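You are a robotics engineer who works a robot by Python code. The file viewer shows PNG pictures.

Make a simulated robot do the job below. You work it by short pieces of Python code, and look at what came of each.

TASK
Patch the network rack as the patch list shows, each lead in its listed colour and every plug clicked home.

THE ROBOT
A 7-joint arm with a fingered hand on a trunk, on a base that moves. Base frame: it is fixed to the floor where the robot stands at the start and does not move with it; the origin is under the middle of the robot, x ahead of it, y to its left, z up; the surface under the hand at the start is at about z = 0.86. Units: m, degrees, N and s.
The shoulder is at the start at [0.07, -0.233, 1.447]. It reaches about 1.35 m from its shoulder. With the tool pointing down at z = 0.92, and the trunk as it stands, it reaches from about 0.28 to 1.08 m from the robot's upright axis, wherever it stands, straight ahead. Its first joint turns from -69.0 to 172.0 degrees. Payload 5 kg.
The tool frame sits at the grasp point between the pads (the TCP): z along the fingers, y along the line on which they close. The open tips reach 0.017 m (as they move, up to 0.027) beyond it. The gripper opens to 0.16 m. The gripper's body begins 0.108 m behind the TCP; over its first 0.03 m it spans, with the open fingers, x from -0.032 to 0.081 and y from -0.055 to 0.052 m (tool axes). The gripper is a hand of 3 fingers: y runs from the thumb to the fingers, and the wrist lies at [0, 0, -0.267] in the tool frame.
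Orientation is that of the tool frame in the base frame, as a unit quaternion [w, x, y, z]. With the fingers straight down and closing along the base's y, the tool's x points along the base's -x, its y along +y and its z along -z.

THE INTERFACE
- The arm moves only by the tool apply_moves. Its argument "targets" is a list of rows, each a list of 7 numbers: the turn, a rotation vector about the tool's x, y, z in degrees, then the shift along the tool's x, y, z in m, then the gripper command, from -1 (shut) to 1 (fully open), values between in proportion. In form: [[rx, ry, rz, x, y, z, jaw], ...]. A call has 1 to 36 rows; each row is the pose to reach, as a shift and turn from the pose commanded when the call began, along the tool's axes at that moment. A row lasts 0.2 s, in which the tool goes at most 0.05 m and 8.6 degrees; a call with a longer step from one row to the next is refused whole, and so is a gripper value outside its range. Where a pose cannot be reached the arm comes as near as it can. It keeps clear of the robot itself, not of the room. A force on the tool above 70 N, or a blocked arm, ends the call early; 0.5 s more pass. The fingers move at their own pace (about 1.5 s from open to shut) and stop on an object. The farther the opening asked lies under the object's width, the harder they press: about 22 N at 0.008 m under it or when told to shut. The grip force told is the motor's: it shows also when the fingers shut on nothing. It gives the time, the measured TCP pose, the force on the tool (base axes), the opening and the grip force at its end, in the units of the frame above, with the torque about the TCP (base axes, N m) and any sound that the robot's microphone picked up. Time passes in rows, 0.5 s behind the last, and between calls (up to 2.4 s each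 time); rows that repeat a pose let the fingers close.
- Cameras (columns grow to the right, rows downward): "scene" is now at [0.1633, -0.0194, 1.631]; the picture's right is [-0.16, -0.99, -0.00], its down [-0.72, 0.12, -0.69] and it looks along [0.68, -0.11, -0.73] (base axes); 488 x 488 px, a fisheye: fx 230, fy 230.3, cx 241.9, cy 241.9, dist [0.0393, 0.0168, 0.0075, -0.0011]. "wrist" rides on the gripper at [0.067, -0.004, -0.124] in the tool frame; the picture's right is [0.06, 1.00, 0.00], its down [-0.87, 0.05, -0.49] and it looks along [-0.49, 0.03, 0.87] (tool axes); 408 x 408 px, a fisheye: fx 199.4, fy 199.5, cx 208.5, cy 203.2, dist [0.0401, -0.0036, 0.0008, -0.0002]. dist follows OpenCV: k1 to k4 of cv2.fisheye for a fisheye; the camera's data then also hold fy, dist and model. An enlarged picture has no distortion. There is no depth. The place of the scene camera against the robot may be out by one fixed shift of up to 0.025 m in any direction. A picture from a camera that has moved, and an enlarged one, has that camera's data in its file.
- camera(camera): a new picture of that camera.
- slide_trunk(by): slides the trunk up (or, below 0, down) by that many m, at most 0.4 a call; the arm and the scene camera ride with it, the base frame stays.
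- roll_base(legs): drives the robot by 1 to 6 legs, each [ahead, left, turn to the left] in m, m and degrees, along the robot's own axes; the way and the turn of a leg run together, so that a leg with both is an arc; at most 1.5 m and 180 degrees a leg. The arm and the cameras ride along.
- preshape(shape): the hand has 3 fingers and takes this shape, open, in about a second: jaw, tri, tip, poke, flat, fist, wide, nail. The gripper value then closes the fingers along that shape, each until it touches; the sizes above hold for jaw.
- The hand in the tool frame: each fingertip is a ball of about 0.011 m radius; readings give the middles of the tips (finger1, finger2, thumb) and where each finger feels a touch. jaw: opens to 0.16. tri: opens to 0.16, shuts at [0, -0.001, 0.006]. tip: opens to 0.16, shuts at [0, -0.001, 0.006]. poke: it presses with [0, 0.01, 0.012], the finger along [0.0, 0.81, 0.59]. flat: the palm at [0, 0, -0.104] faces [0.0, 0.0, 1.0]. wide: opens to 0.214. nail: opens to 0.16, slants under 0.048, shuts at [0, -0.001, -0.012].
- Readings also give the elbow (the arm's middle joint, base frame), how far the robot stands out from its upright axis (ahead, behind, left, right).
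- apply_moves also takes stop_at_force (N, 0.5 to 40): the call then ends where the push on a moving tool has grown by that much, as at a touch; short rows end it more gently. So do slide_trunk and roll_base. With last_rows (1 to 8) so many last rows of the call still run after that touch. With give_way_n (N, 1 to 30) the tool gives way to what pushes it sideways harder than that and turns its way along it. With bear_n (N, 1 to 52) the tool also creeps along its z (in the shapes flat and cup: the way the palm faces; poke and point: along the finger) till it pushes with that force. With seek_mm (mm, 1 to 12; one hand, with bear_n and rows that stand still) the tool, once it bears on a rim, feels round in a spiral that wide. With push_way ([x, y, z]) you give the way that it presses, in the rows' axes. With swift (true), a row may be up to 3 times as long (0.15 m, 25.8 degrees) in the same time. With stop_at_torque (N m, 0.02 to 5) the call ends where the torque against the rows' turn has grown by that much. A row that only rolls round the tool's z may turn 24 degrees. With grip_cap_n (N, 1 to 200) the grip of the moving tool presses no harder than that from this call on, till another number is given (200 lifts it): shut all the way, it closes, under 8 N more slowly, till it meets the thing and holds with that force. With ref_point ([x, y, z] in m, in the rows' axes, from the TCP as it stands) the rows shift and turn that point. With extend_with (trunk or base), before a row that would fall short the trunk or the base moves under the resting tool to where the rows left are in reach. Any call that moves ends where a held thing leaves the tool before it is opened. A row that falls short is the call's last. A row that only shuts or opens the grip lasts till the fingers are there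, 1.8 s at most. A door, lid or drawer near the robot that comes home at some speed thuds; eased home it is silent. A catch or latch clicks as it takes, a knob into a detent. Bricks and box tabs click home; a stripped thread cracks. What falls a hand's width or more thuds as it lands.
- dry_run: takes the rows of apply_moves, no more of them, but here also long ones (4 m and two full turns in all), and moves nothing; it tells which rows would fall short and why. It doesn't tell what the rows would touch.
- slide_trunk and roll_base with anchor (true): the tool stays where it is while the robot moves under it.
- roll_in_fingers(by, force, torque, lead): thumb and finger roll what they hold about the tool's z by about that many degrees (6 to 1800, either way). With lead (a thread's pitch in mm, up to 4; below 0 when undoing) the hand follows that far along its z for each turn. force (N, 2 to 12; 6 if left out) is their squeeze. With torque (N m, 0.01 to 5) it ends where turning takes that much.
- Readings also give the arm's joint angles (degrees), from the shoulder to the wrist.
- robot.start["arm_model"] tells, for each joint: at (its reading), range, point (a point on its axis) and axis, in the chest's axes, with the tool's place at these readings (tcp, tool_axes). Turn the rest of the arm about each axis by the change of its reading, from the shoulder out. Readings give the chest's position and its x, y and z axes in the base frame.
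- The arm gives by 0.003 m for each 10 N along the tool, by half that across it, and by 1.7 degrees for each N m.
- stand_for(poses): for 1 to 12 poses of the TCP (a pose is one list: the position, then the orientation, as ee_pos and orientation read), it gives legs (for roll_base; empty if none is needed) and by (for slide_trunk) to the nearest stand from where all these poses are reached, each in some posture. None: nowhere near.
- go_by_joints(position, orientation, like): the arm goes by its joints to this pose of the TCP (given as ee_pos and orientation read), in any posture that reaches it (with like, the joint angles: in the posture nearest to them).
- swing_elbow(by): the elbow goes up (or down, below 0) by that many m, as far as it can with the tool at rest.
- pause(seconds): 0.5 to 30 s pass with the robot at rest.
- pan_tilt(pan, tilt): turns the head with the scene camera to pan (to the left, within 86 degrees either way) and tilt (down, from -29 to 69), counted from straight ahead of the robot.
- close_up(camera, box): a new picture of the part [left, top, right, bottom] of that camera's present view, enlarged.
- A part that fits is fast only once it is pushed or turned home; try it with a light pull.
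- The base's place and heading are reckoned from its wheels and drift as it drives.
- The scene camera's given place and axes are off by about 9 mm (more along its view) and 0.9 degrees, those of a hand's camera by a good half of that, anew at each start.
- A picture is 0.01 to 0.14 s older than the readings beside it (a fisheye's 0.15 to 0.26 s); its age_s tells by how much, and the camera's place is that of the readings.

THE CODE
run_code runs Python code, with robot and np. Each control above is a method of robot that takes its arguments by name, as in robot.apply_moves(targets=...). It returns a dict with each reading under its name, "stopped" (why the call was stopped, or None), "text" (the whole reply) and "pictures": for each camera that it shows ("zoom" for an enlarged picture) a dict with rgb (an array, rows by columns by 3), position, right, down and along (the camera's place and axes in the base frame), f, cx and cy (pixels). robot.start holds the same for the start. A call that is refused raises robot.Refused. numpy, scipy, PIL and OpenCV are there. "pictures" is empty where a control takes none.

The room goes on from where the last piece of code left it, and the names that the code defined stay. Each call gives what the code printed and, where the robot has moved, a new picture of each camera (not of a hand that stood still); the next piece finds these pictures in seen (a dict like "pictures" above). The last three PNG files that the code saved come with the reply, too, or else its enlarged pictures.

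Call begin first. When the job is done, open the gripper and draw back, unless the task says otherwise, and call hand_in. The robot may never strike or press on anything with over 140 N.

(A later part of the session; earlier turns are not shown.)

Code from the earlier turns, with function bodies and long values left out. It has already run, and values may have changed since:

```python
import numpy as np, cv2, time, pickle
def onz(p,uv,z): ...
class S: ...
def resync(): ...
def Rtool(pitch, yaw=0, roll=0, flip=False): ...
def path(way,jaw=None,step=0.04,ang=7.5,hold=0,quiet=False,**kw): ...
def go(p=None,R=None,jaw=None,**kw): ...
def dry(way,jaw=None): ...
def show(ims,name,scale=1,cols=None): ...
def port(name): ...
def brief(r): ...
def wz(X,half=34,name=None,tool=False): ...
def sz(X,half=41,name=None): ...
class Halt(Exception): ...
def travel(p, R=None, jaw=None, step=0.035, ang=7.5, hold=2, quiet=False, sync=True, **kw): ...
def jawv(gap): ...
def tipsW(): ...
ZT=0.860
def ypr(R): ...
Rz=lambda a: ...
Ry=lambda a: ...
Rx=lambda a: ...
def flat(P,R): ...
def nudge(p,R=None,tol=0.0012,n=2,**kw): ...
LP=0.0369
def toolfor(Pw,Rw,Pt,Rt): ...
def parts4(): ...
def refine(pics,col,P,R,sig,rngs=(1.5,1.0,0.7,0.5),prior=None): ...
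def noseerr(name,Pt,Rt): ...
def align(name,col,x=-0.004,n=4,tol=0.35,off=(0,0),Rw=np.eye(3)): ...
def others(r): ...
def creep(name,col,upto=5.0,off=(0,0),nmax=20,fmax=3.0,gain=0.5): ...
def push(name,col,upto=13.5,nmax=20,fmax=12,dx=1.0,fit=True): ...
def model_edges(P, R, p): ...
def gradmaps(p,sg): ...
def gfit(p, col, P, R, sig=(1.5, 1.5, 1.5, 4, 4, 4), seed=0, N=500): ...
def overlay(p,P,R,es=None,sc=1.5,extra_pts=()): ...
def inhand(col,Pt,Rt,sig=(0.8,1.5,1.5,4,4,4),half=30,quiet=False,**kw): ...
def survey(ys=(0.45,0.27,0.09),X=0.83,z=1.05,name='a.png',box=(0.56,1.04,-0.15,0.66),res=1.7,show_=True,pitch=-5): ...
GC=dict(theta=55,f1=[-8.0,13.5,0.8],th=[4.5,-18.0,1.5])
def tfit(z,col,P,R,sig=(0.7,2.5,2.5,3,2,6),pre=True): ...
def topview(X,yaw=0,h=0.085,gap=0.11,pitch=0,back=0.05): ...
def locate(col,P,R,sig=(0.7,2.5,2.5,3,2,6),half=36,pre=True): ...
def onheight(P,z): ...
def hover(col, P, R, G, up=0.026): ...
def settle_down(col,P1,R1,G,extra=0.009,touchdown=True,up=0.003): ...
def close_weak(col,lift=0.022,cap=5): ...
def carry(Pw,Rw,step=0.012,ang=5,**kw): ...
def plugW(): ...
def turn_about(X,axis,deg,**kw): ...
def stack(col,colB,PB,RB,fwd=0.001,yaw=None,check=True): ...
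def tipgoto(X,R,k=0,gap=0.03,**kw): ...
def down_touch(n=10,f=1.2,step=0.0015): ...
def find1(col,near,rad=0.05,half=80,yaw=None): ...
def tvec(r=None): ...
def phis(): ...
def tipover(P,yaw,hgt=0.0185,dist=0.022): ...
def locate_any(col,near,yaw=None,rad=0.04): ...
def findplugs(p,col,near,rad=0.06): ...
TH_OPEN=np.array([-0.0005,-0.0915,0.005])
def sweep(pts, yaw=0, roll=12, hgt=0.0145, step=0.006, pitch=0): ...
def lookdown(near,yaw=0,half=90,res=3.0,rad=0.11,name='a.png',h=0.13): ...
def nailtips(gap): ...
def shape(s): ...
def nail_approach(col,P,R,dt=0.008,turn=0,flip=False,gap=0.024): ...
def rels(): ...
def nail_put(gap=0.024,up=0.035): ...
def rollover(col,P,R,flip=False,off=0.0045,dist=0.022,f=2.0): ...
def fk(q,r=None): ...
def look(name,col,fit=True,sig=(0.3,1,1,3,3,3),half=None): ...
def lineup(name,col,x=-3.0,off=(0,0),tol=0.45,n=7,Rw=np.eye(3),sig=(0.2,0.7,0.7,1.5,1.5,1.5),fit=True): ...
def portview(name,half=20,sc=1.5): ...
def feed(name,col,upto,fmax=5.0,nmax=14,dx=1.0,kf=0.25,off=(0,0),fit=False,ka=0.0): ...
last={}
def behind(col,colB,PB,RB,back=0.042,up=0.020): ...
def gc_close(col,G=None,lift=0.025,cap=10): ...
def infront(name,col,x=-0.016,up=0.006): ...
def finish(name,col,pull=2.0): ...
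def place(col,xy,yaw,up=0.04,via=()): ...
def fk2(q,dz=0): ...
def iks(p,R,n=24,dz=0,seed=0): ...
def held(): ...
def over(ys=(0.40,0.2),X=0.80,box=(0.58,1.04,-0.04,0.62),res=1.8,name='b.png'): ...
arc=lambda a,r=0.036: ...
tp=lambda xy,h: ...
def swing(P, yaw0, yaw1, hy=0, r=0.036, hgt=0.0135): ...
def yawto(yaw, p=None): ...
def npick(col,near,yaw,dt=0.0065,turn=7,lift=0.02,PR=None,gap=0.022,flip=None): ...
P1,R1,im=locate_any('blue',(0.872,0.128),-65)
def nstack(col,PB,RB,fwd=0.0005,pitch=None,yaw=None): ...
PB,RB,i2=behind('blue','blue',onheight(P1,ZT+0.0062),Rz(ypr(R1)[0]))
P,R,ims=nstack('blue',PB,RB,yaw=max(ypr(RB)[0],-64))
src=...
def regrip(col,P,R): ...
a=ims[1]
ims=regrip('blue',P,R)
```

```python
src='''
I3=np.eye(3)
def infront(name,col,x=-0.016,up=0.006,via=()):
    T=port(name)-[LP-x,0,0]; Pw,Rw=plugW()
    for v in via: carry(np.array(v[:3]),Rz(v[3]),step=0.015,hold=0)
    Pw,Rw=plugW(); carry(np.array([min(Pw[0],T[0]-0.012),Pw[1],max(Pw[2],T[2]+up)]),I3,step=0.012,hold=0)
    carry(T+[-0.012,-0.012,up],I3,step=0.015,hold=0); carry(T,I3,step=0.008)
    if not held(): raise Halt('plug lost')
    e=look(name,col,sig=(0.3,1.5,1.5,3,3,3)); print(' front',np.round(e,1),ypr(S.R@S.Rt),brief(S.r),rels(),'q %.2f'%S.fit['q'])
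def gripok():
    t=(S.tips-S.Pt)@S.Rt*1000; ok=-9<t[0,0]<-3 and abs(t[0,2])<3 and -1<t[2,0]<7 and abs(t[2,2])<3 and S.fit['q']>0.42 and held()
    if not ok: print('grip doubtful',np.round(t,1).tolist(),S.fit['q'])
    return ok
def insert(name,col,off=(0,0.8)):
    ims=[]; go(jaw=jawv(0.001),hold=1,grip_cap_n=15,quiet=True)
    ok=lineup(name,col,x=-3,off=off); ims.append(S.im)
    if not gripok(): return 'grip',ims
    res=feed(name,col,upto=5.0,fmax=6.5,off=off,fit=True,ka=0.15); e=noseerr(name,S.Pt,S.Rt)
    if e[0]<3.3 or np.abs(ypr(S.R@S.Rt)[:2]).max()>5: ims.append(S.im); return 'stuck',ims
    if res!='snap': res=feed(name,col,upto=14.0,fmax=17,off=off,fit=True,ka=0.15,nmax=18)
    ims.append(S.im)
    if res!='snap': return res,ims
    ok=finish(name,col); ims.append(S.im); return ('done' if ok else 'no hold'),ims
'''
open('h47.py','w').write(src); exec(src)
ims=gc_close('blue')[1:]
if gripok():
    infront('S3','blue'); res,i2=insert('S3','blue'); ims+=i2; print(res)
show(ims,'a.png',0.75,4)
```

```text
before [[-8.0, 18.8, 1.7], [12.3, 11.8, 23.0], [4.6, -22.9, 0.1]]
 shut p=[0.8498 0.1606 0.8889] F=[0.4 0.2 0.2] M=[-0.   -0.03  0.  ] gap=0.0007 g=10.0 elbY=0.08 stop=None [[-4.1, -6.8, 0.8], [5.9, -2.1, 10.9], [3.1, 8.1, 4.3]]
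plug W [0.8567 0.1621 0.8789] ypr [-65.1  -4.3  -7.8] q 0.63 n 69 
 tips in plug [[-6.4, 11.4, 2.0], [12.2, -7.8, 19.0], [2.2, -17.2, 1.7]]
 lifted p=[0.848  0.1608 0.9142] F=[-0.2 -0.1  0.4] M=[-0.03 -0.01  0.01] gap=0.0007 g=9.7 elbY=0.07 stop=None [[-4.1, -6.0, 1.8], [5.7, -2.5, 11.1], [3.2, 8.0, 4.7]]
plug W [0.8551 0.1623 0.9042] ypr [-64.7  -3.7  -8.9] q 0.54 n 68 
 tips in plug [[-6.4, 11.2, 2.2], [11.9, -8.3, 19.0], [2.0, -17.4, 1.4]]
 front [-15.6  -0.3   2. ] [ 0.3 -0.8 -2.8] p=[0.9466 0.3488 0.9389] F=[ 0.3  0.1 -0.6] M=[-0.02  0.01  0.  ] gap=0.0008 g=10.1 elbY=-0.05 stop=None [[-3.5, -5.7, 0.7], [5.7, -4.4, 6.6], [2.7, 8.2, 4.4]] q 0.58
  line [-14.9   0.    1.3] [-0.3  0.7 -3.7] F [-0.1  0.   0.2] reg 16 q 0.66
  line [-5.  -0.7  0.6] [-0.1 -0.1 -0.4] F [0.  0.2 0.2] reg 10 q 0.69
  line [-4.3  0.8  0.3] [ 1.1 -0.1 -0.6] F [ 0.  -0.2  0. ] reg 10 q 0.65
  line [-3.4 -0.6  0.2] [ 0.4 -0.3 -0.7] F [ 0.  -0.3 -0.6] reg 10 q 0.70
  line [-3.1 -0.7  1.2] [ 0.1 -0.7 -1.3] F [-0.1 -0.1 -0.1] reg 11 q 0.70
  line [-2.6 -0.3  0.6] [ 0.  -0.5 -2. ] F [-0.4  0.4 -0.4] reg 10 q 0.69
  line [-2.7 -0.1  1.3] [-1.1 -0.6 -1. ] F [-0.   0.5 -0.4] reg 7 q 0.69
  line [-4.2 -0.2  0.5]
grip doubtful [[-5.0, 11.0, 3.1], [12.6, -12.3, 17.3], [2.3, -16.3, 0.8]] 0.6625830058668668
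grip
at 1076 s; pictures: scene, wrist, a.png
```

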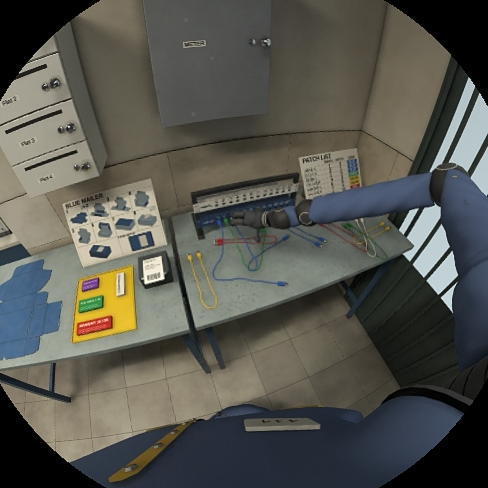

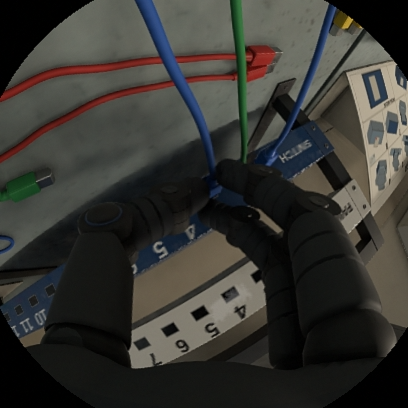

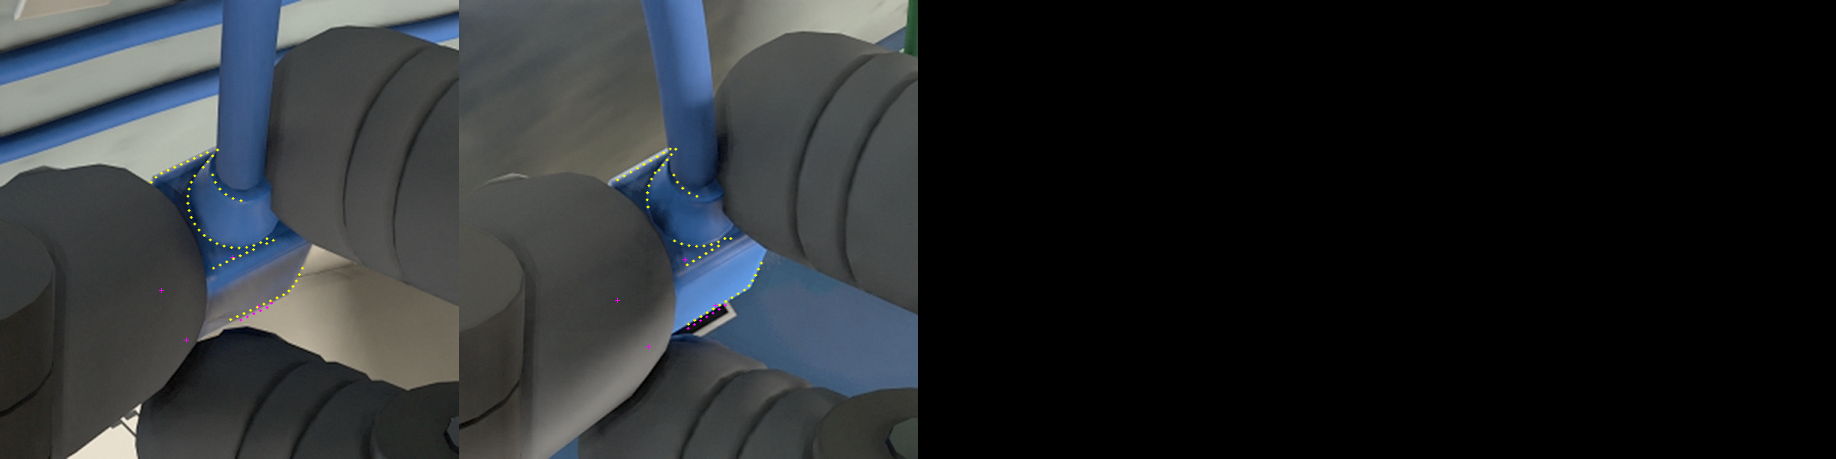

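```python
res=feed('S3','blue',upto=5.0,fmax=6.5,off=(0,0.8),fit=True,ka=0.15); print(res,np.round((S.tips-S.Pt)@S.Rt*1000,1).tolist(),rels())
show([S.im,sz(port('S3'),25)],'a.png')
```

```text
nose [-4.1  0.1  0.5] [-0.1 -0.2 -1.6] F [-0.4  0.3 -0.3] g 12.2 []
  nose [-2.  -0.2  2.2] [ 0.2 -1.9 -2.6] F [-0.1 -0.  -0.2] g 13.7 []
  nose [-0.8 -0.5  2.2] [-0.1 -3.  -2.6] F [-0.4 -0.1 -0.5] g 15.3 []
  nose [ 0.2 -0.5  1.1] [ 0.2 -2.5 -2.1] F [-0.2  0.1 -0. ] g 14.6 []
  nose [ 0.6 -0.8  1.2] [-1.7 -2.6 -2.5] F [-1.2 -0.5 -0.4] g 15.0 []
  nose [ 2.  -0.4  0.8] [-0.9 -2.  -2.6] F [-3.5 -0.9 -0.8] g 15.4 []
  nose [ 2.1 -0.1  0.9] [-0.5 -2.1 -3.1] F [-3.3 -1.5 -0.2] g 14.7 []
  nose [ 2.7 -0.9  1.4] [-1.4 -2.3 -3.8] F [-3.4 -0.4 -0.4] g 15.2 []
  nose [ 3.1 -0.9  1.4] [-0.9 -0.6 -4.8] F [-4.2 -0.1 -0.8] g 15.2 []
  nose [ 5.1 -0.3  1. ] [ 0.4 -1.5 -4.8] F [-4.  -0.7 -0.6] g 14.9 []
deep [[-5.2, 10.6, 4.0], [12.4, -13.9, 16.2], [1.7, -16.6, -0.3]] [[-3.9, -6.4, 1.0], None, [2.0, 7.1, 3.0]]
at 1084 s; pictures: scene, wrist, a.png
```

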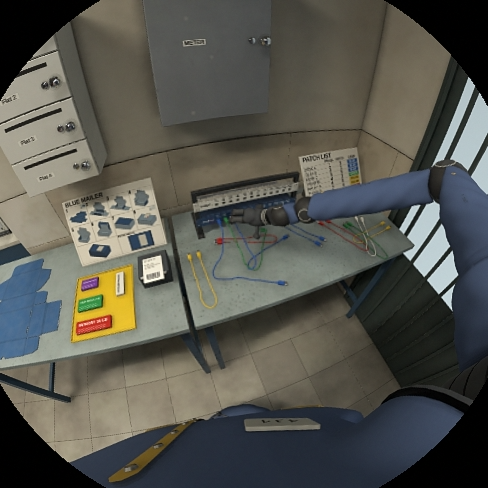

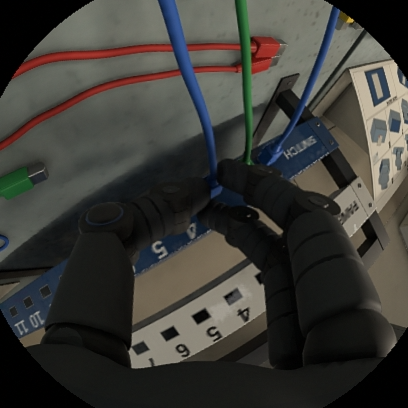

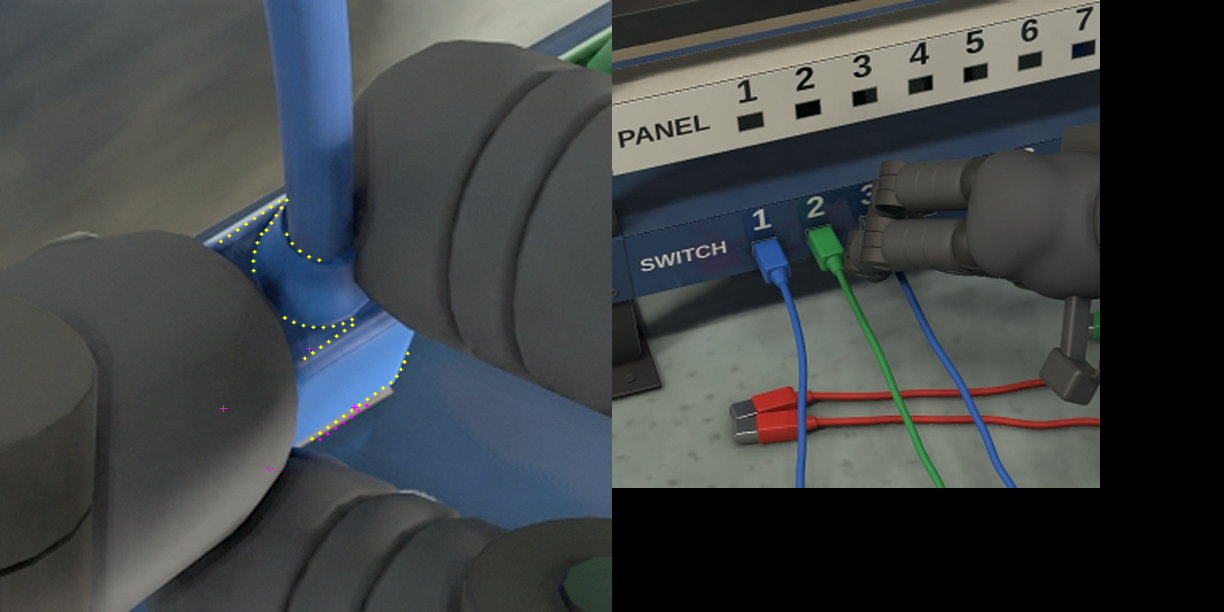

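```python
res=feed('S3','blue',upto=14.0,fmax=17,off=(0,0.8),fit=True,ka=0.15,nmax=18); print(res,np.round((S.tips-S.Pt)@S.Rt*1000,1).tolist()); a=S.im
if res=='snap':
    ok=finish('S3','blue'); print(ok)
    if ok:
        b=S.im; travel([0.86,0.33,1.04],Rtool(5),jaw=1,quiet=True); over(); show([a,b],'a.png',0.7)
```

```text
nose [5.3 0.  1. ] [ 1.2 -0.4 -3.9] F [-3.4  0.3 -0.2] g 15.1 []
  nose [ 5.7 -0.8  1. ] [-0.6 -0.2 -3.4] F [-5.  -0.5 -0.6] g 15.6 []
  nose [ 6.4 -0.4  0.9] [ 0.7 -1.6 -3.6] F [-7.2 -0.3  0.4] g 15.0 []
  nose [6.8 0.3 0.9] [ 1.2 -1.3 -3.8] F [-7.4 -0.4  0.1] g 14.9 []
  nose [7.5 0.3 0.8] [ 1.2 -1.  -4.1] F [-9.  -0.7 -0.5] g 15.3 []
  nose [7.6 0.7 0.8] [ 1.4 -0.6 -4. ] F [-10.5  -0.1   0.1] g 14.9 []
  nose [8.6 0.6 0.8] [ 1.2  0.1 -3. ] F [-12.    0.2  -0.1] g 14.9 []
  nose [10.9  0.6  0.8] [ 0.3 -0.1 -2.9] F [-9.  -0.4 -0.4] g 15.0 ['heard: snap']
snap [[-5.5, 10.5, 3.7], [11.9, -13.6, 16.9], [1.7, -15.5, 1.1]]
 pull 3.3 N nose [10.4  0.4  1. ] after 5 steps []
plug [0.9747 0.3567 0.9291] ypr [ 1.7  0.3 -1. ] q 0.62 n 169
 seated rear [-25.3  -1.    0.5] [-0.3 -0.2  0.2]
True
at 1102 s; pictures: scene, wrist, b.png, a.png
```

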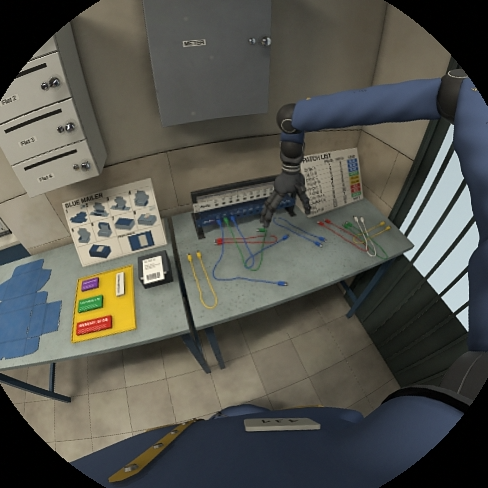

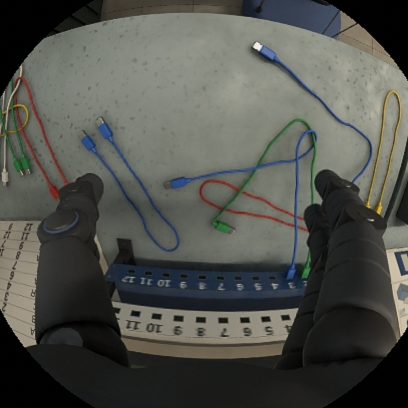

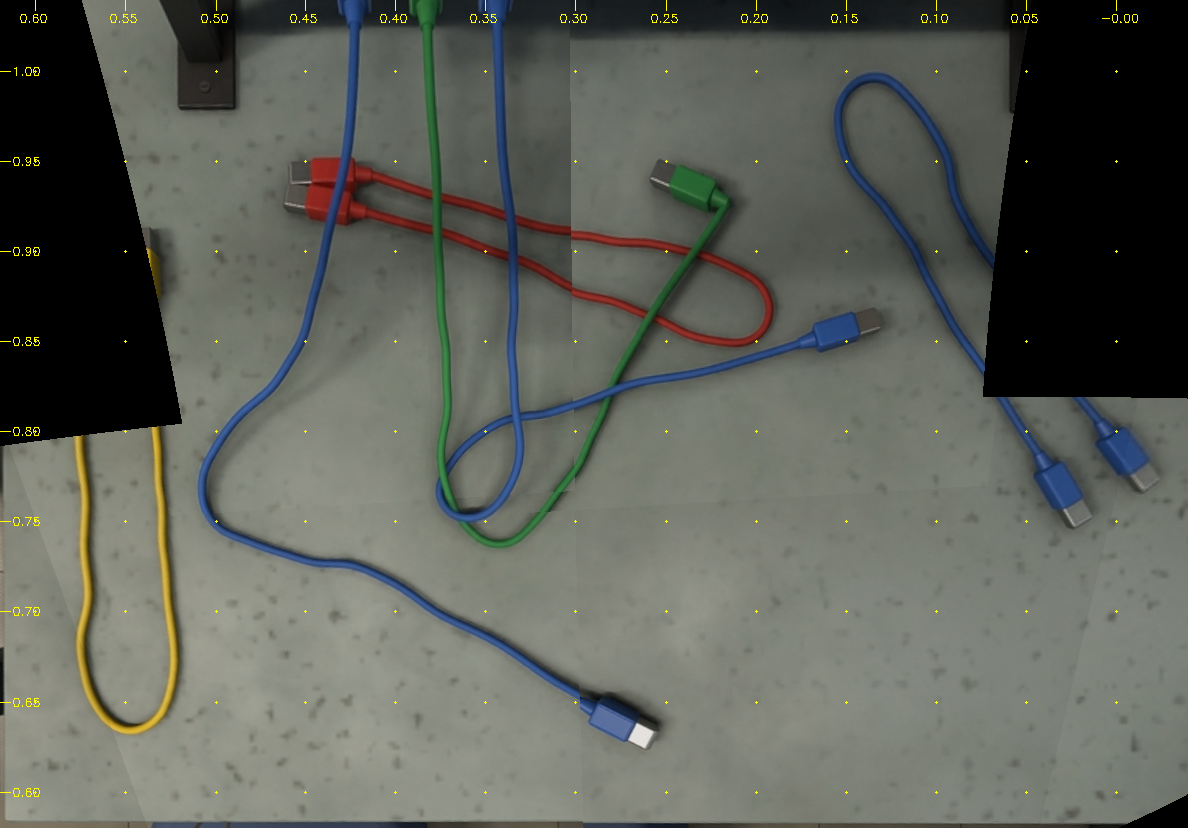

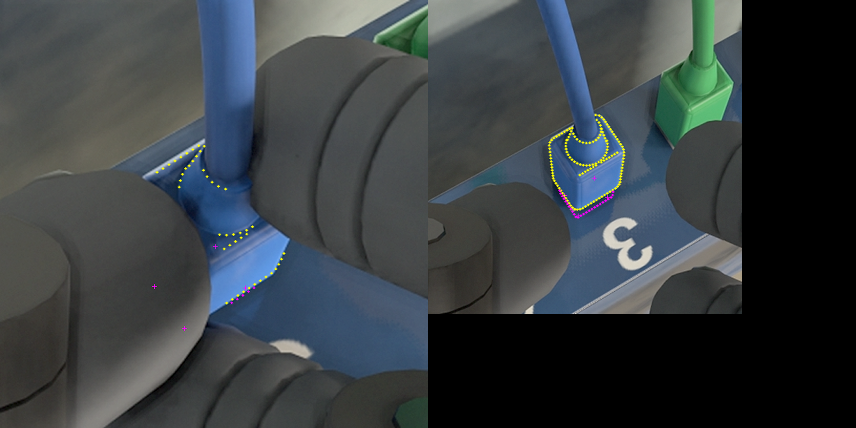

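```python
src='''
def push2(pts,yaw=0,hgt=0.0135,step=0.005,roll=12):
    # the thumb as a pusher, just clear of the table
    Rw=Rtool(0,yaw=yaw)@Rx(-roll)
    if (Rw@[0,1,0])[2]<0: Rw=Rtool(0,yaw=yaw)@Rx(roll)
    tp=lambda xy,h: np.array([xy[0],xy[1],ZT+h])-Rw@TH_OPEN
    if S.p[2]<ZT+0.06: travel([S.p[0],S.p[1],ZT+0.07],quiet=True,hold=0)
    shape('tip'); yawto(yaw); travel(tp(pts[0],0.06),Rw,jaw=1,quiet=True); nudge(tp(pts[0],0.028),Rw)
    r=go(tp(pts[0],hgt),step=0.005,hold=1,quiet=True); a=np.round(S.F,1)
    r=path([(tp(q,hgt),None) for q in pts[1:]],step=step,hold=2,quiet=True); print(' push',a,np.round(tipsW()[2],4),np.round(S.F,1),r['stopped'])
    go(S.cp+[0,0,0.045],step=0.012,quiet=True)
'''
open('h48.py','w').write(src); exec(src)
topview((0.885,0.55),0,h=0.10); z=wz((0.885,0.56,ZT),70); c=findplugs(z,'yellow',(0.885,0.55)); print(c)
ym=(c[0][0][1]+c[1][0][1])/2; xm=c[0][0][0]+0.014
push2([(xm+0.042,ym),(xm,ym),(xm,ym-0.028)],yaw=85)
topview((0.885,0.52),0,h=0.10); z=wz((0.885,0.55,ZT),80); print(findplugs(z,'yellow',(0.885,0.54))); show([z],'a.png',1.5)
```

```text
[(array([0.874 , 0.5399, 0.8662]), 2.1960575846548394), (array([0.8723, 0.5799, 0.8662]), 2.968256731070977)]
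 push [0.6 0.1 0.1] [0.8895 0.5307 0.8757] [-0.   0.3 -0.2] None
[(array([0.8731, 0.5153, 0.8662]), -9.63173819672223), (array([0.8719, 0.5786, 0.8662]), 4.571592656143512)]
at 1120 s; pictures: scene, wrist, a.png
```

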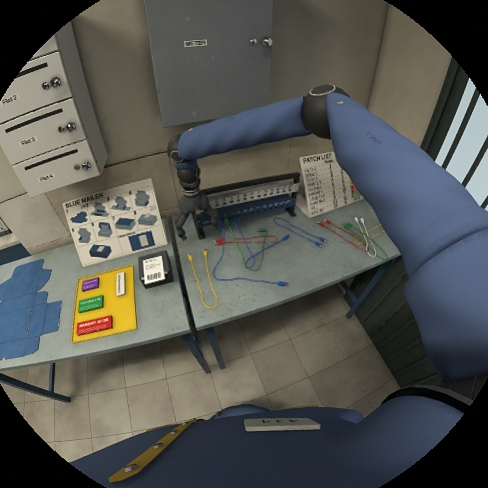

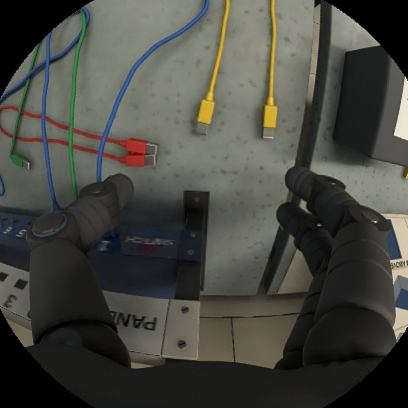

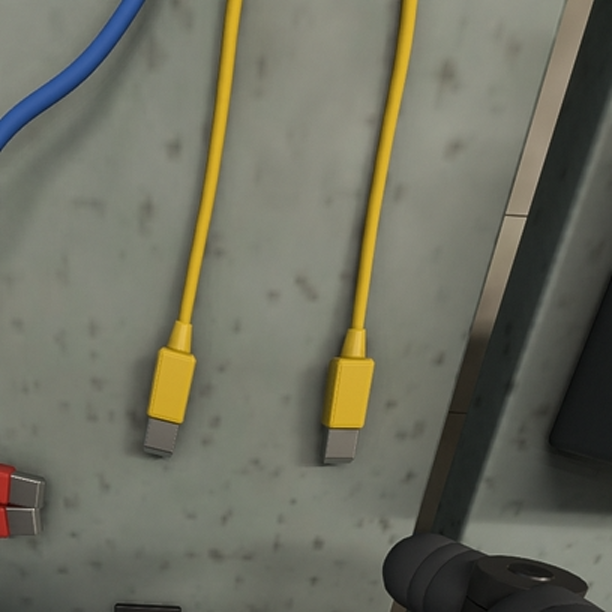

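```python
ims=npick('yellow',(0.884,0.513),-10)
print(held(),rels())
resync(); print(dry([((0.80,0.54,1.10),None),((0.76,0.54,1.36),None),((0.68,0.15,1.36),None)])[:300])
if held() and rels()[0] is not None:
    travel([0.83,0.54,1.02],step=0.02,quiet=True,hold=0); travel([0.78,0.55,1.20],step=0.02,quiet=True); print(held(),brief(S.r))
show(ims+[sz((0.78,0.55,1.0),80)],'a.png',0.8)
```

```text
plug [0.8734 0.5161 0.8657] ypr [-10.1  -0.6  -1.2] q 0.72
plug [0.8733 0.5151 0.8668] ypr [-9.9  1.4 -0.9] q 0.66 n 206
 mend [-0.1 -2.5  0. ] q 0.67
 down True p=[0.8789 0.5136 0.8714] F=[-0.8 -0.8 19.4] M=[ 0.3  -0.01 -0.01] gap=0.0221 g=0.1 elbY=0.20 stop=None ['touch: [[0.0099, 0.0173, -0.002], [-0.0096, 0.0146, -0.0021], -]'] [23.5 24.3 24.1]
plug W [0.873  0.5147 0.867 ] ypr [-9.7  2.2 -1.2] q 0.65 n 202 
 tips in plug [[-12.0, 19.6, 16.5], [17.6, 22.6, 18.4], [7.9, -23.2, 17.0]]
 shut p=[0.8792 0.5103 0.8659] F=[-0.7  1.6 13.8] M=[ 0.03 -0.16 -0.01] gap=0.0001 g=10.0 elbY=0.20 stop=None [None, [0.2, 0.1, 10.2], [-7.9, 8.4, 10.3]]
 lifted p=[0.88   0.5124 0.884 ] F=[-0.2  0.1 -0.1] M=[-0.02 -0.01  0.01] gap=0.0001 g=10.2 elbY=0.20 stop=None [None, None, None]
plug W [0.874  0.5125 0.8795] ypr [-9.  -0.   0.2] q 0.18 n 7 
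 tips in plug [[-8.9, 3.4, 18.4], [20.5, 7.4, 18.7], [6.9, -7.1, 18.1]]
False [None, None, None]
every row is in reach
fingertips at the last pose, as now bent (base frame): [[0.655, -0.018, 1.371], [0.683, -0.026, 1.371], [0.665, -0.034, 1.372]]
at 1138 s; pictures: scene, wrist, a.png
```

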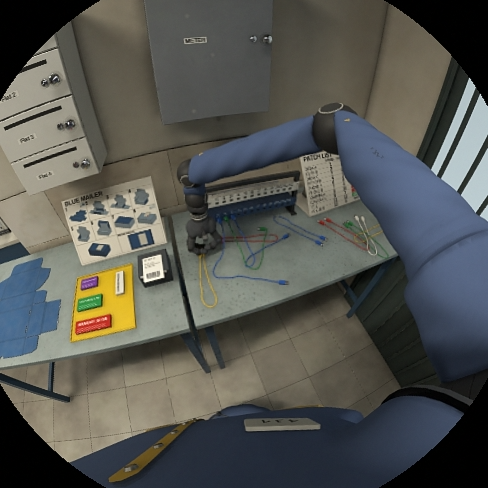

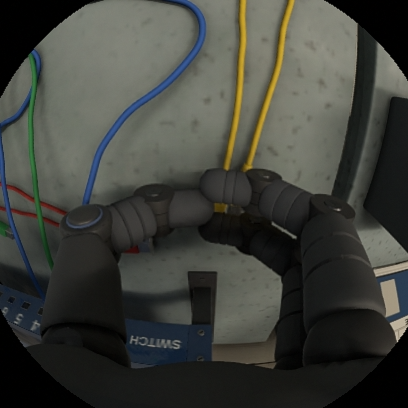

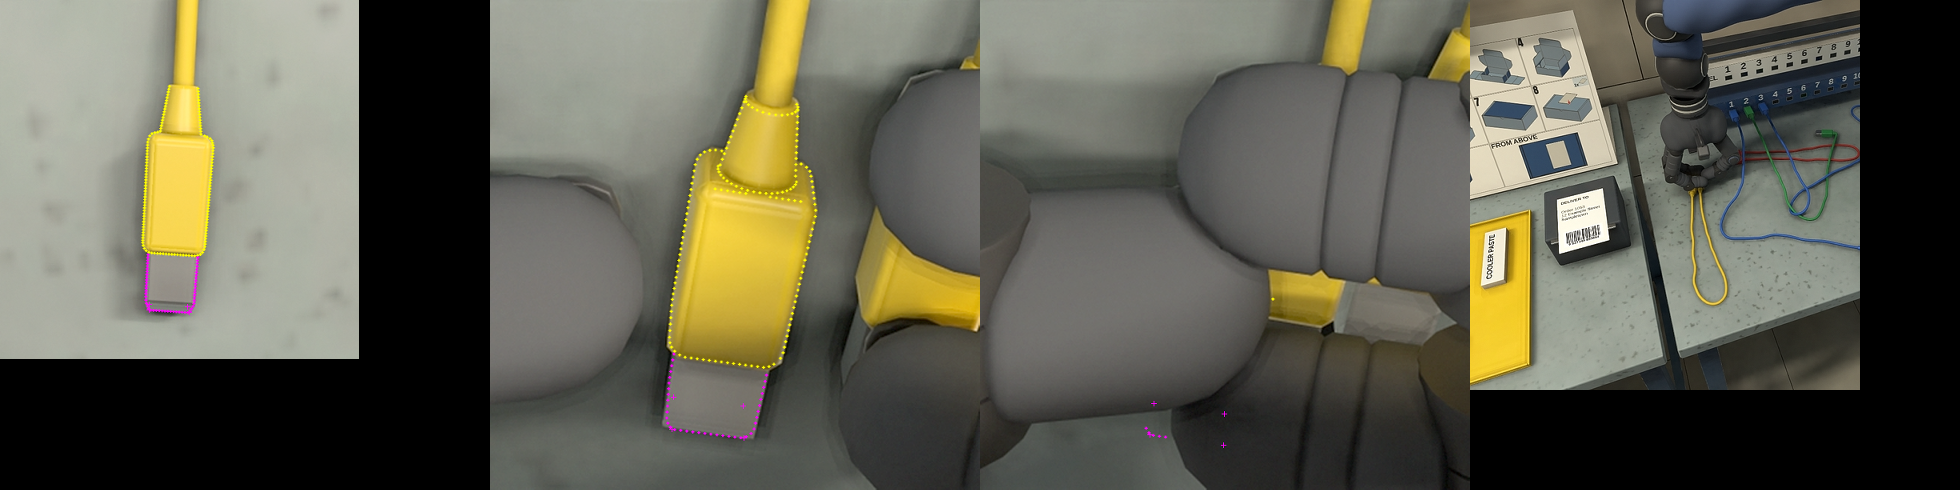

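```python
src='''
def nail_approach(col,P,R,dt=0.008,turn=0,flip=False,gap=0.022):
    Rl=Rz(ypr(R)[0]); Rw=Rl@Rtool(0,yaw=turn,flip=flip)
    if S.p[2]<ZT+0.05: travel([S.p[0],S.p[1],ZT+0.06],quiet=True,hold=0)
    tgt=lambda P,h: np.array([P[0],P[1],ZT+h])+Rl@[dt,0,0]
    travel(tgt(P,0.075),Rw,quiet=True,hold=0); shape('nail'); go(jaw=jawv(0.036),hold=2,quiet=True)
    travel(tgt(P,0.025),Rw,quiet=True,step=0.02)
    P1,R1,im0=locate(col,P,R,sig=(0.7,2,2,3,2,3)); P1=onheight(P1,P[2])
    resync(); go(tgt(P1,0.017),Rw,jaw=jawv(gap),hold=2,step=0.01,quiet=True)
    Pt,Rt,im,z=inhand(col,S.R.T@(P1-S.p),S.R.T@R1,sig=(0.5,2,2,2,2,2),half=40,quiet=True); Pw=onheight(S.p+S.R@Pt,P[2]); Rw2=S.R@Rt
    d=tgt(Pw,0)-S.p; d[2]=0; d=np.clip(d,-0.004,0.004)*0.8
    for k in range(3):
        go(S.cp+d*(k==0)+[0,0,-0.0045],step=0.005,hold=1,quiet=True)
        if S.F[2]>3: break
    ok=S.F[2]>3 or down_touch(7,2.0); h=np.round((tipsW()[:,2]-ZT)*1000,1); print(' down',ok,'F',np.round(S.F,1),h,rels())
    S.Pt,S.Rt,im,z=inhand(col,S.R.T@(Pw-S.p),S.R.T@Rw2,sig=(0.5,2,2,2,2,2),half=40)
    if h.mean()>15.3 or not ok:
        go(S.cp+[0,0,0.03],step=0.01,quiet=True); show([im0,im],'a.png'); raise Halt('fingers stand on something')
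    return [im0,im]
'''
open('h49.py','w').write(src); exec(src)
go(S.cp+[0,0,0.05],step=0.015,quiet=True); shape('tip')
topview((0.885,0.52),0,h=0.10); z=wz((0.885,0.53,ZT),70); print(findplugs(z,'yellow',(0.885,0.53))); show([z],'a.png',1.5)
```

```text
[(array([0.8886, 0.5194, 0.8662]), 123.39817655529097)]
at 1144 s; pictures: scene, wrist, a.png
```

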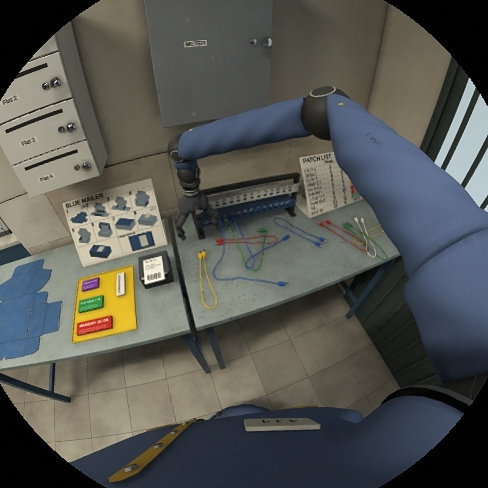

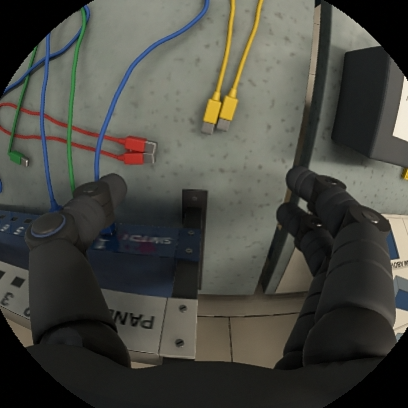

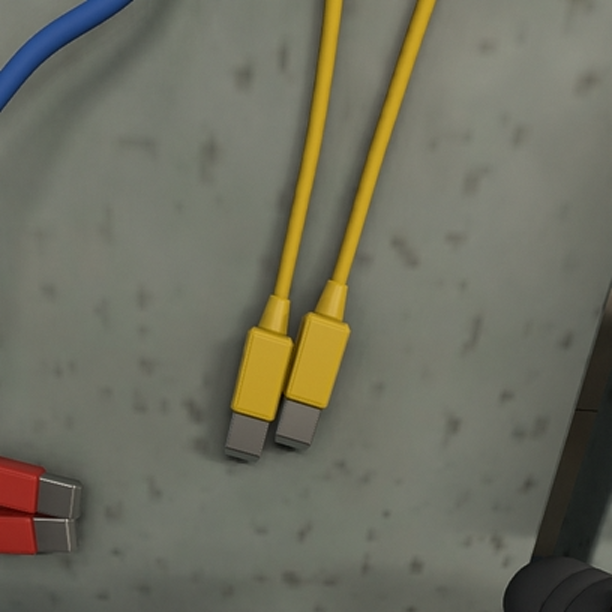

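```python
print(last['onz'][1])
a=onz(z,(333/1.5,10/1.5),ZT+0.002); b=onz(z,(422/1.5,10/1.5),ZT+0.002); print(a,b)
m=(a+b)/2
push2([m[:2],(m[0],m[1]+0.044)],yaw=85,hgt=0.012)
topview((0.885,0.53),0,h=0.10); z=wz((0.87,0.54,ZT),80); print(findplugs(z,'yellow',(0.885,0.54))); show([z],'a.png',1.3)
```

```text
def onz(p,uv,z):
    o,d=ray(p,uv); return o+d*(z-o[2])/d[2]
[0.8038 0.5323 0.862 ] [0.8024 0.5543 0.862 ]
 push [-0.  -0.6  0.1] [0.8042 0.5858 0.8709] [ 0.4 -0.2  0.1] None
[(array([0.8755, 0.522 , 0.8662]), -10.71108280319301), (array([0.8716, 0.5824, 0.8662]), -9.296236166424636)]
at 1158 s; pictures: scene, wrist, a.png
```

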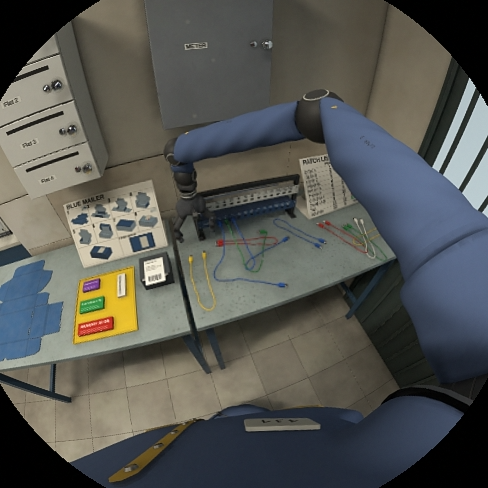

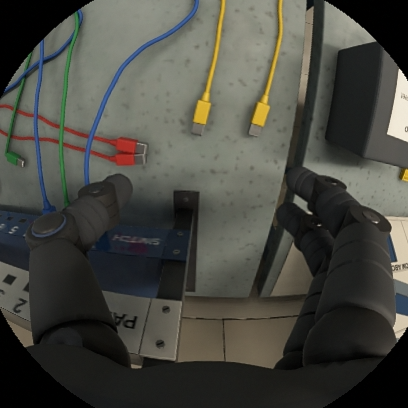

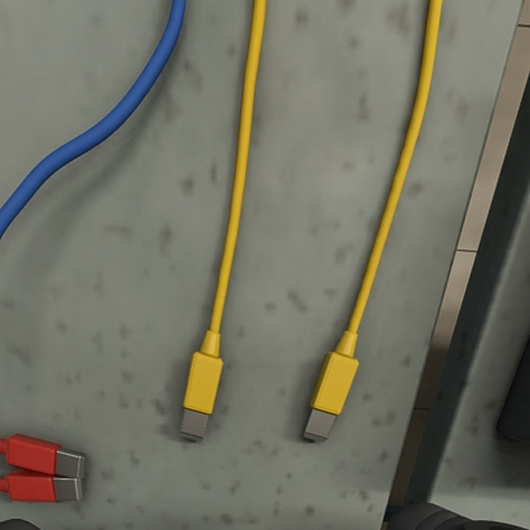

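```python
ims=npick('yellow',(0.886,0.520),-10)
print(held(),rels())
if held() and rels()[0] is not None:
    travel([0.83,0.53,1.02],step=0.02,quiet=True,hold=0); travel([0.78,0.52,1.20],step=0.02,quiet=True); print(held(),brief(S.r))
show(ims+[sz((0.78,0.52,1.0),80)],'a.png',0.8)
```

```text
plug [0.8744 0.5238 0.8661] ypr [-10.3   0.5   0.6] q 0.72
plug [0.8754 0.5219 0.8678] ypr [-9.9  3.  -0.7] q 0.67 n 206
 down True F [ 0.3 -0.1  2.6] [11.2 11.1 12.6] [[-1.7, -1.0, 10.7], [-0.3, -0.3, 10.1], [0.0, 0.0, 11.9]]
plug W [0.8747 0.5227 0.8673] ypr [-10.    2.7  -1. ] q 0.65 n 201 
 tips in plug [[-11.0, 19.1, 3.7], [19.9, 22.7, 5.1], [10.2, -22.6, 5.3]]
 shut p=[0.8816 0.5219 0.8588] F=[0.1 0.3 2.6] M=[ 0.02  0.01 -0.01] gap=0.0093 g=9.9 elbY=0.22 stop=None [[-0.2, -8.4, 4.5], [-0.4, -6.8, 1.8], [-0.8, 9.8, -0.2]]
 lifted p=[0.8812 0.5215 0.8766] F=[-0.2 -0.2  0. ] M=[0.01 0.02 0.  ] gap=0.0089 g=9.9 elbY=0.21 stop=None [[-1.6, -8.4, 3.9], [1.6, -8.5, -0.4], [-1.5, 9.5, 2.6]]
plug W [0.8741 0.523  0.886 ] ypr [-8.6  2.7 -1.7] q 0.61 n 122 
 tips in plug [[-9.2, 11.7, 2.7], [20.5, 15.7, 4.3], [8.6, -17.0, 5.0]]
True [[-1.6, -8.4, 3.9], [1.6, -8.5, -0.4], [-1.5, 9.5, 2.6]]
True p=[0.779  0.5207 1.1989] F=[ 0.2 -0.4  0.4] M=[-0.   -0.03 -0.03] gap=0.0086 g=10.4 elbY=0.17 stop=None
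at 1185 s; pictures: scene, wrist, a.png
```

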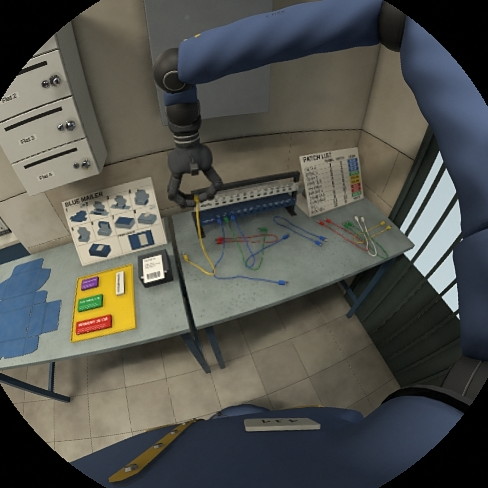

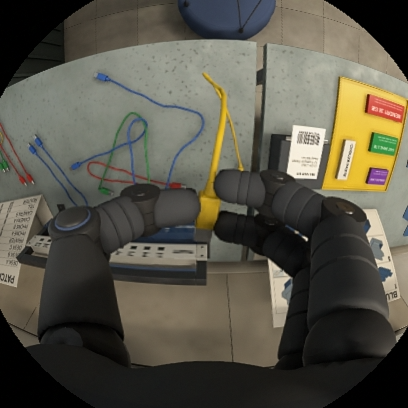

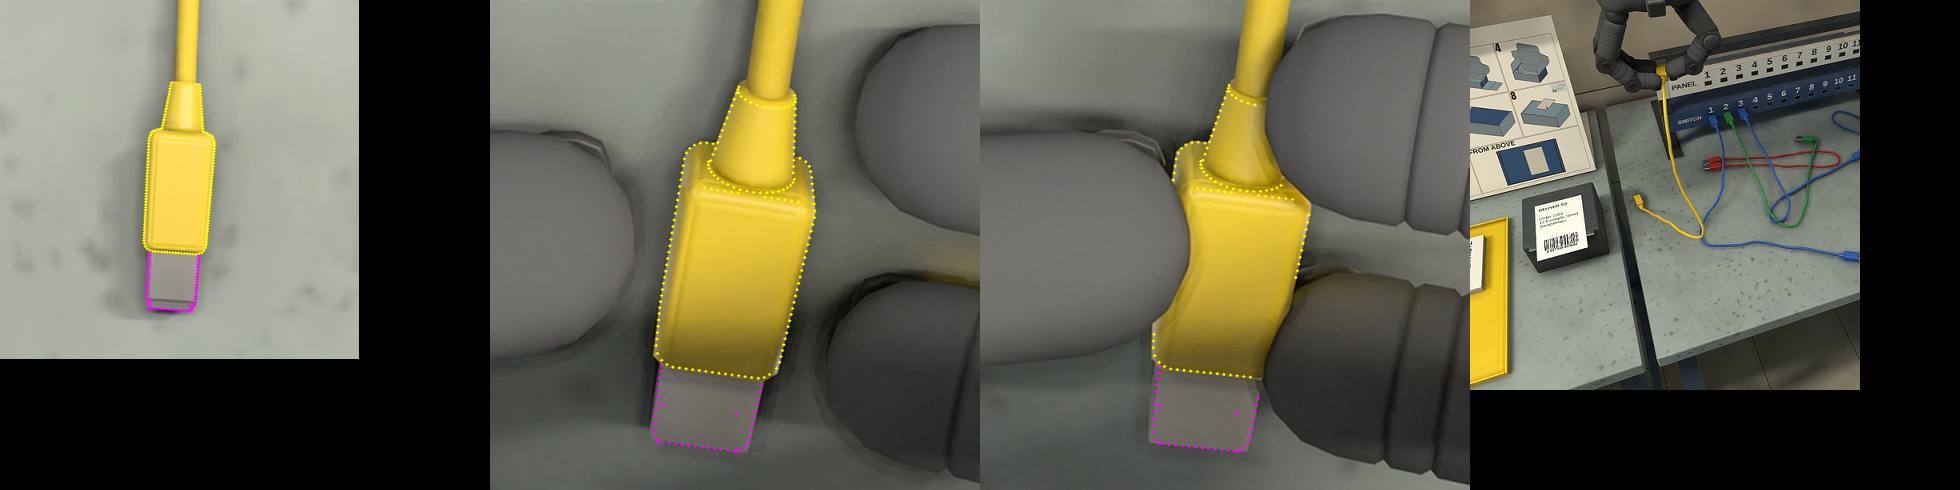

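```python
travel([0.80,0.50,1.39],step=0.015,quiet=True,hold=5); print(held(),brief(S.r))
a=sz((0.80,0.52,1.0),90); b=wz((0.78,0.52,0.9),70)
travel([0.76,0.33,1.40],step=0.012,quiet=True,hold=5); print(held(),brief(S.r))
c=sz((0.76,0.33,1.0),90); d=wz((0.74,0.33,0.9),70)
show([a,b,c,d],'a.png',1.0)
```

```text
True p=[0.7998 0.4995 1.3918] F=[ 0.1 -0.  -0. ] M=[-0.01  0.02 -0.02] gap=0.0084 g=10.5 elbY=0.20 stop=None
True p=[0.759  0.3302 1.398 ] F=[ 0.1 -0.  -0.6] M=[-0.01  0.01  0.03] gap=0.0083 g=9.8 elbY=0.08 stop=None
at 1200 s; pictures: scene, wrist, a.png
```

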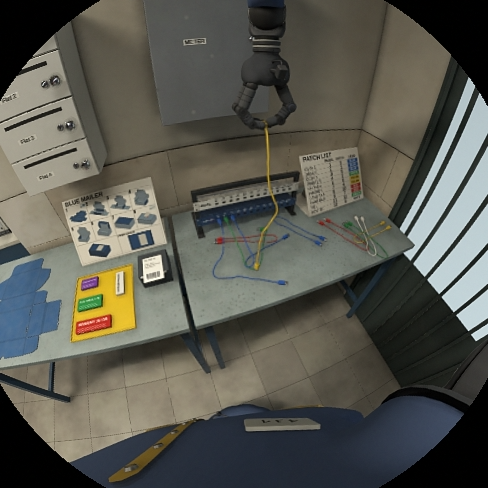

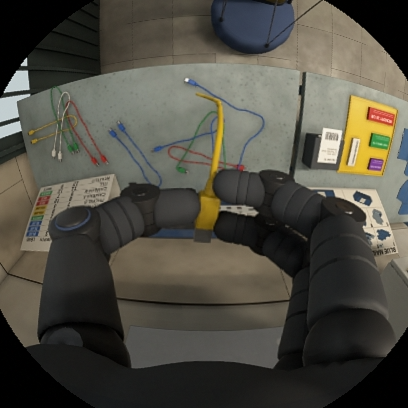

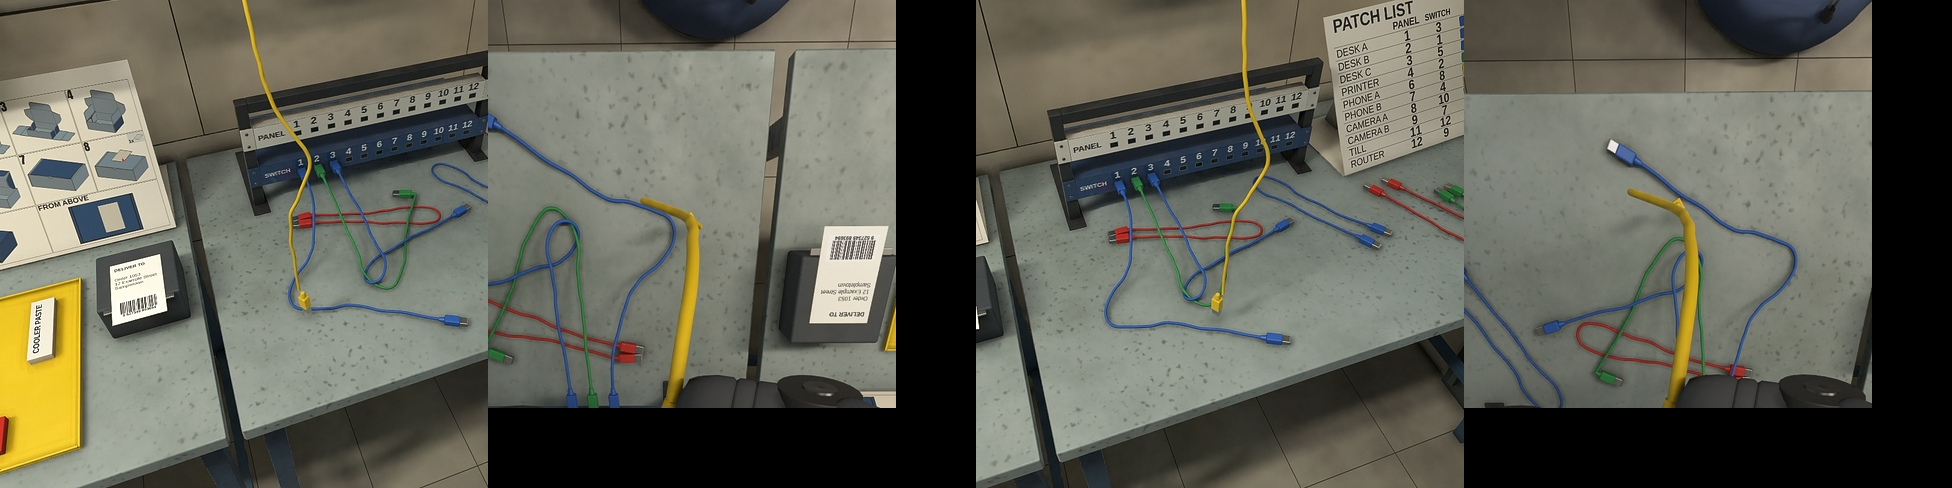

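```python
carry(np.array([0.73,0.15,1.42]),Rz(-50),step=0.015,hold=0)
carry(np.array([0.725,0.01,1.42]),Rz(-90),step=0.012,hold=8); print(held(),brief(S.r))
a=sz((0.72,0.08,0.95),70)
carry(np.array([0.725,0.02,1.36]),Rz(-90),step=0.008,hold=2); b=sz((0.72,0.08,0.95),70)
carry(np.array([0.715,0.12,1.27]),Rz(-90),step=0.01,hold=0); carry(np.array([0.70,0.19,1.14]),Rz(-90),step=0.012,hold=2); c=sz((0.70,0.15,0.95),70)
show([a,b,c],'a.png',1.2)
```

```text
True p=[0.7258 0.0045 1.4104] F=[ 0.2  0.  -0.4] M=[-0.06 -0.03 -0.01] gap=0.0081 g=10.2 elbY=-0.03 stop=None
at 1226 s; pictures: scene, wrist, a.png
```

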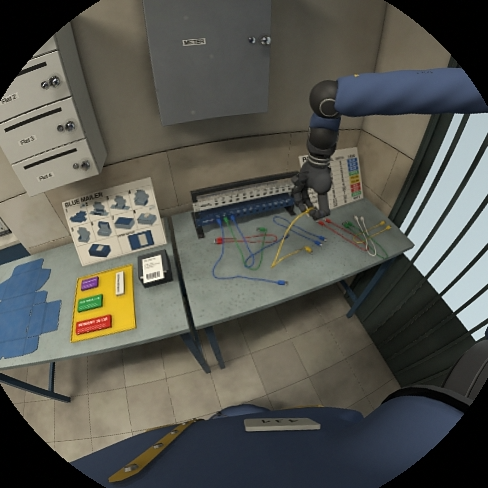

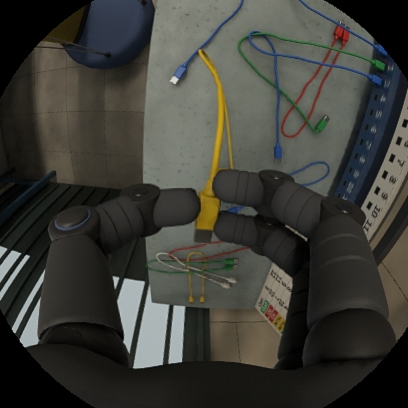

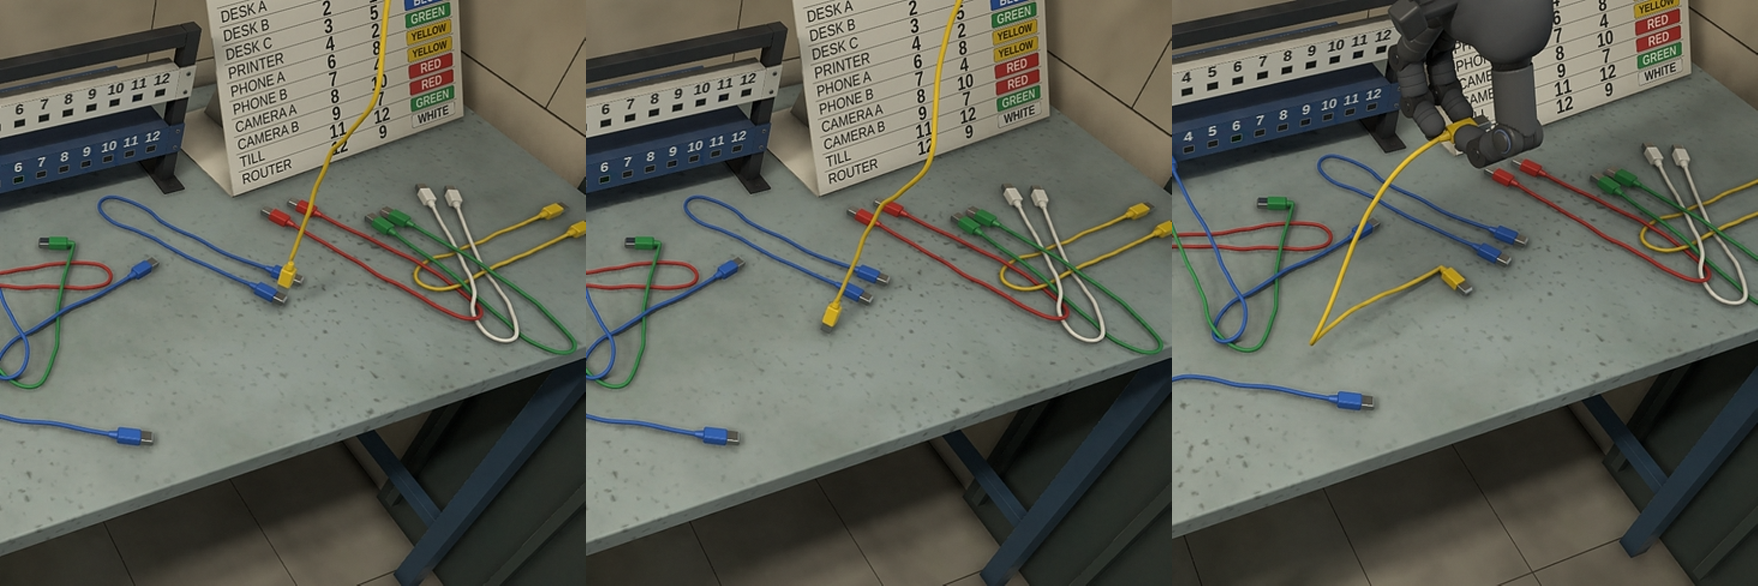

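```python
carry(np.array([0.655,0.16,1.0]),Rz(-95),step=0.012,hold=0)
PB,RB,im=place('yellow',(0.63,0.115),-100,up=0.06)
over(ys=(0.35,0.12),X=0.76,box=(0.57,1.02,-0.10,0.55)); show([im],'a.png',0.7)
```

```text
plug [0.6303 0.1132 0.8668] ypr [-101.6    1.5   -1. ] q 0.66 n 208
at 1249 s; pictures: scene, wrist, b.png, a.png
```

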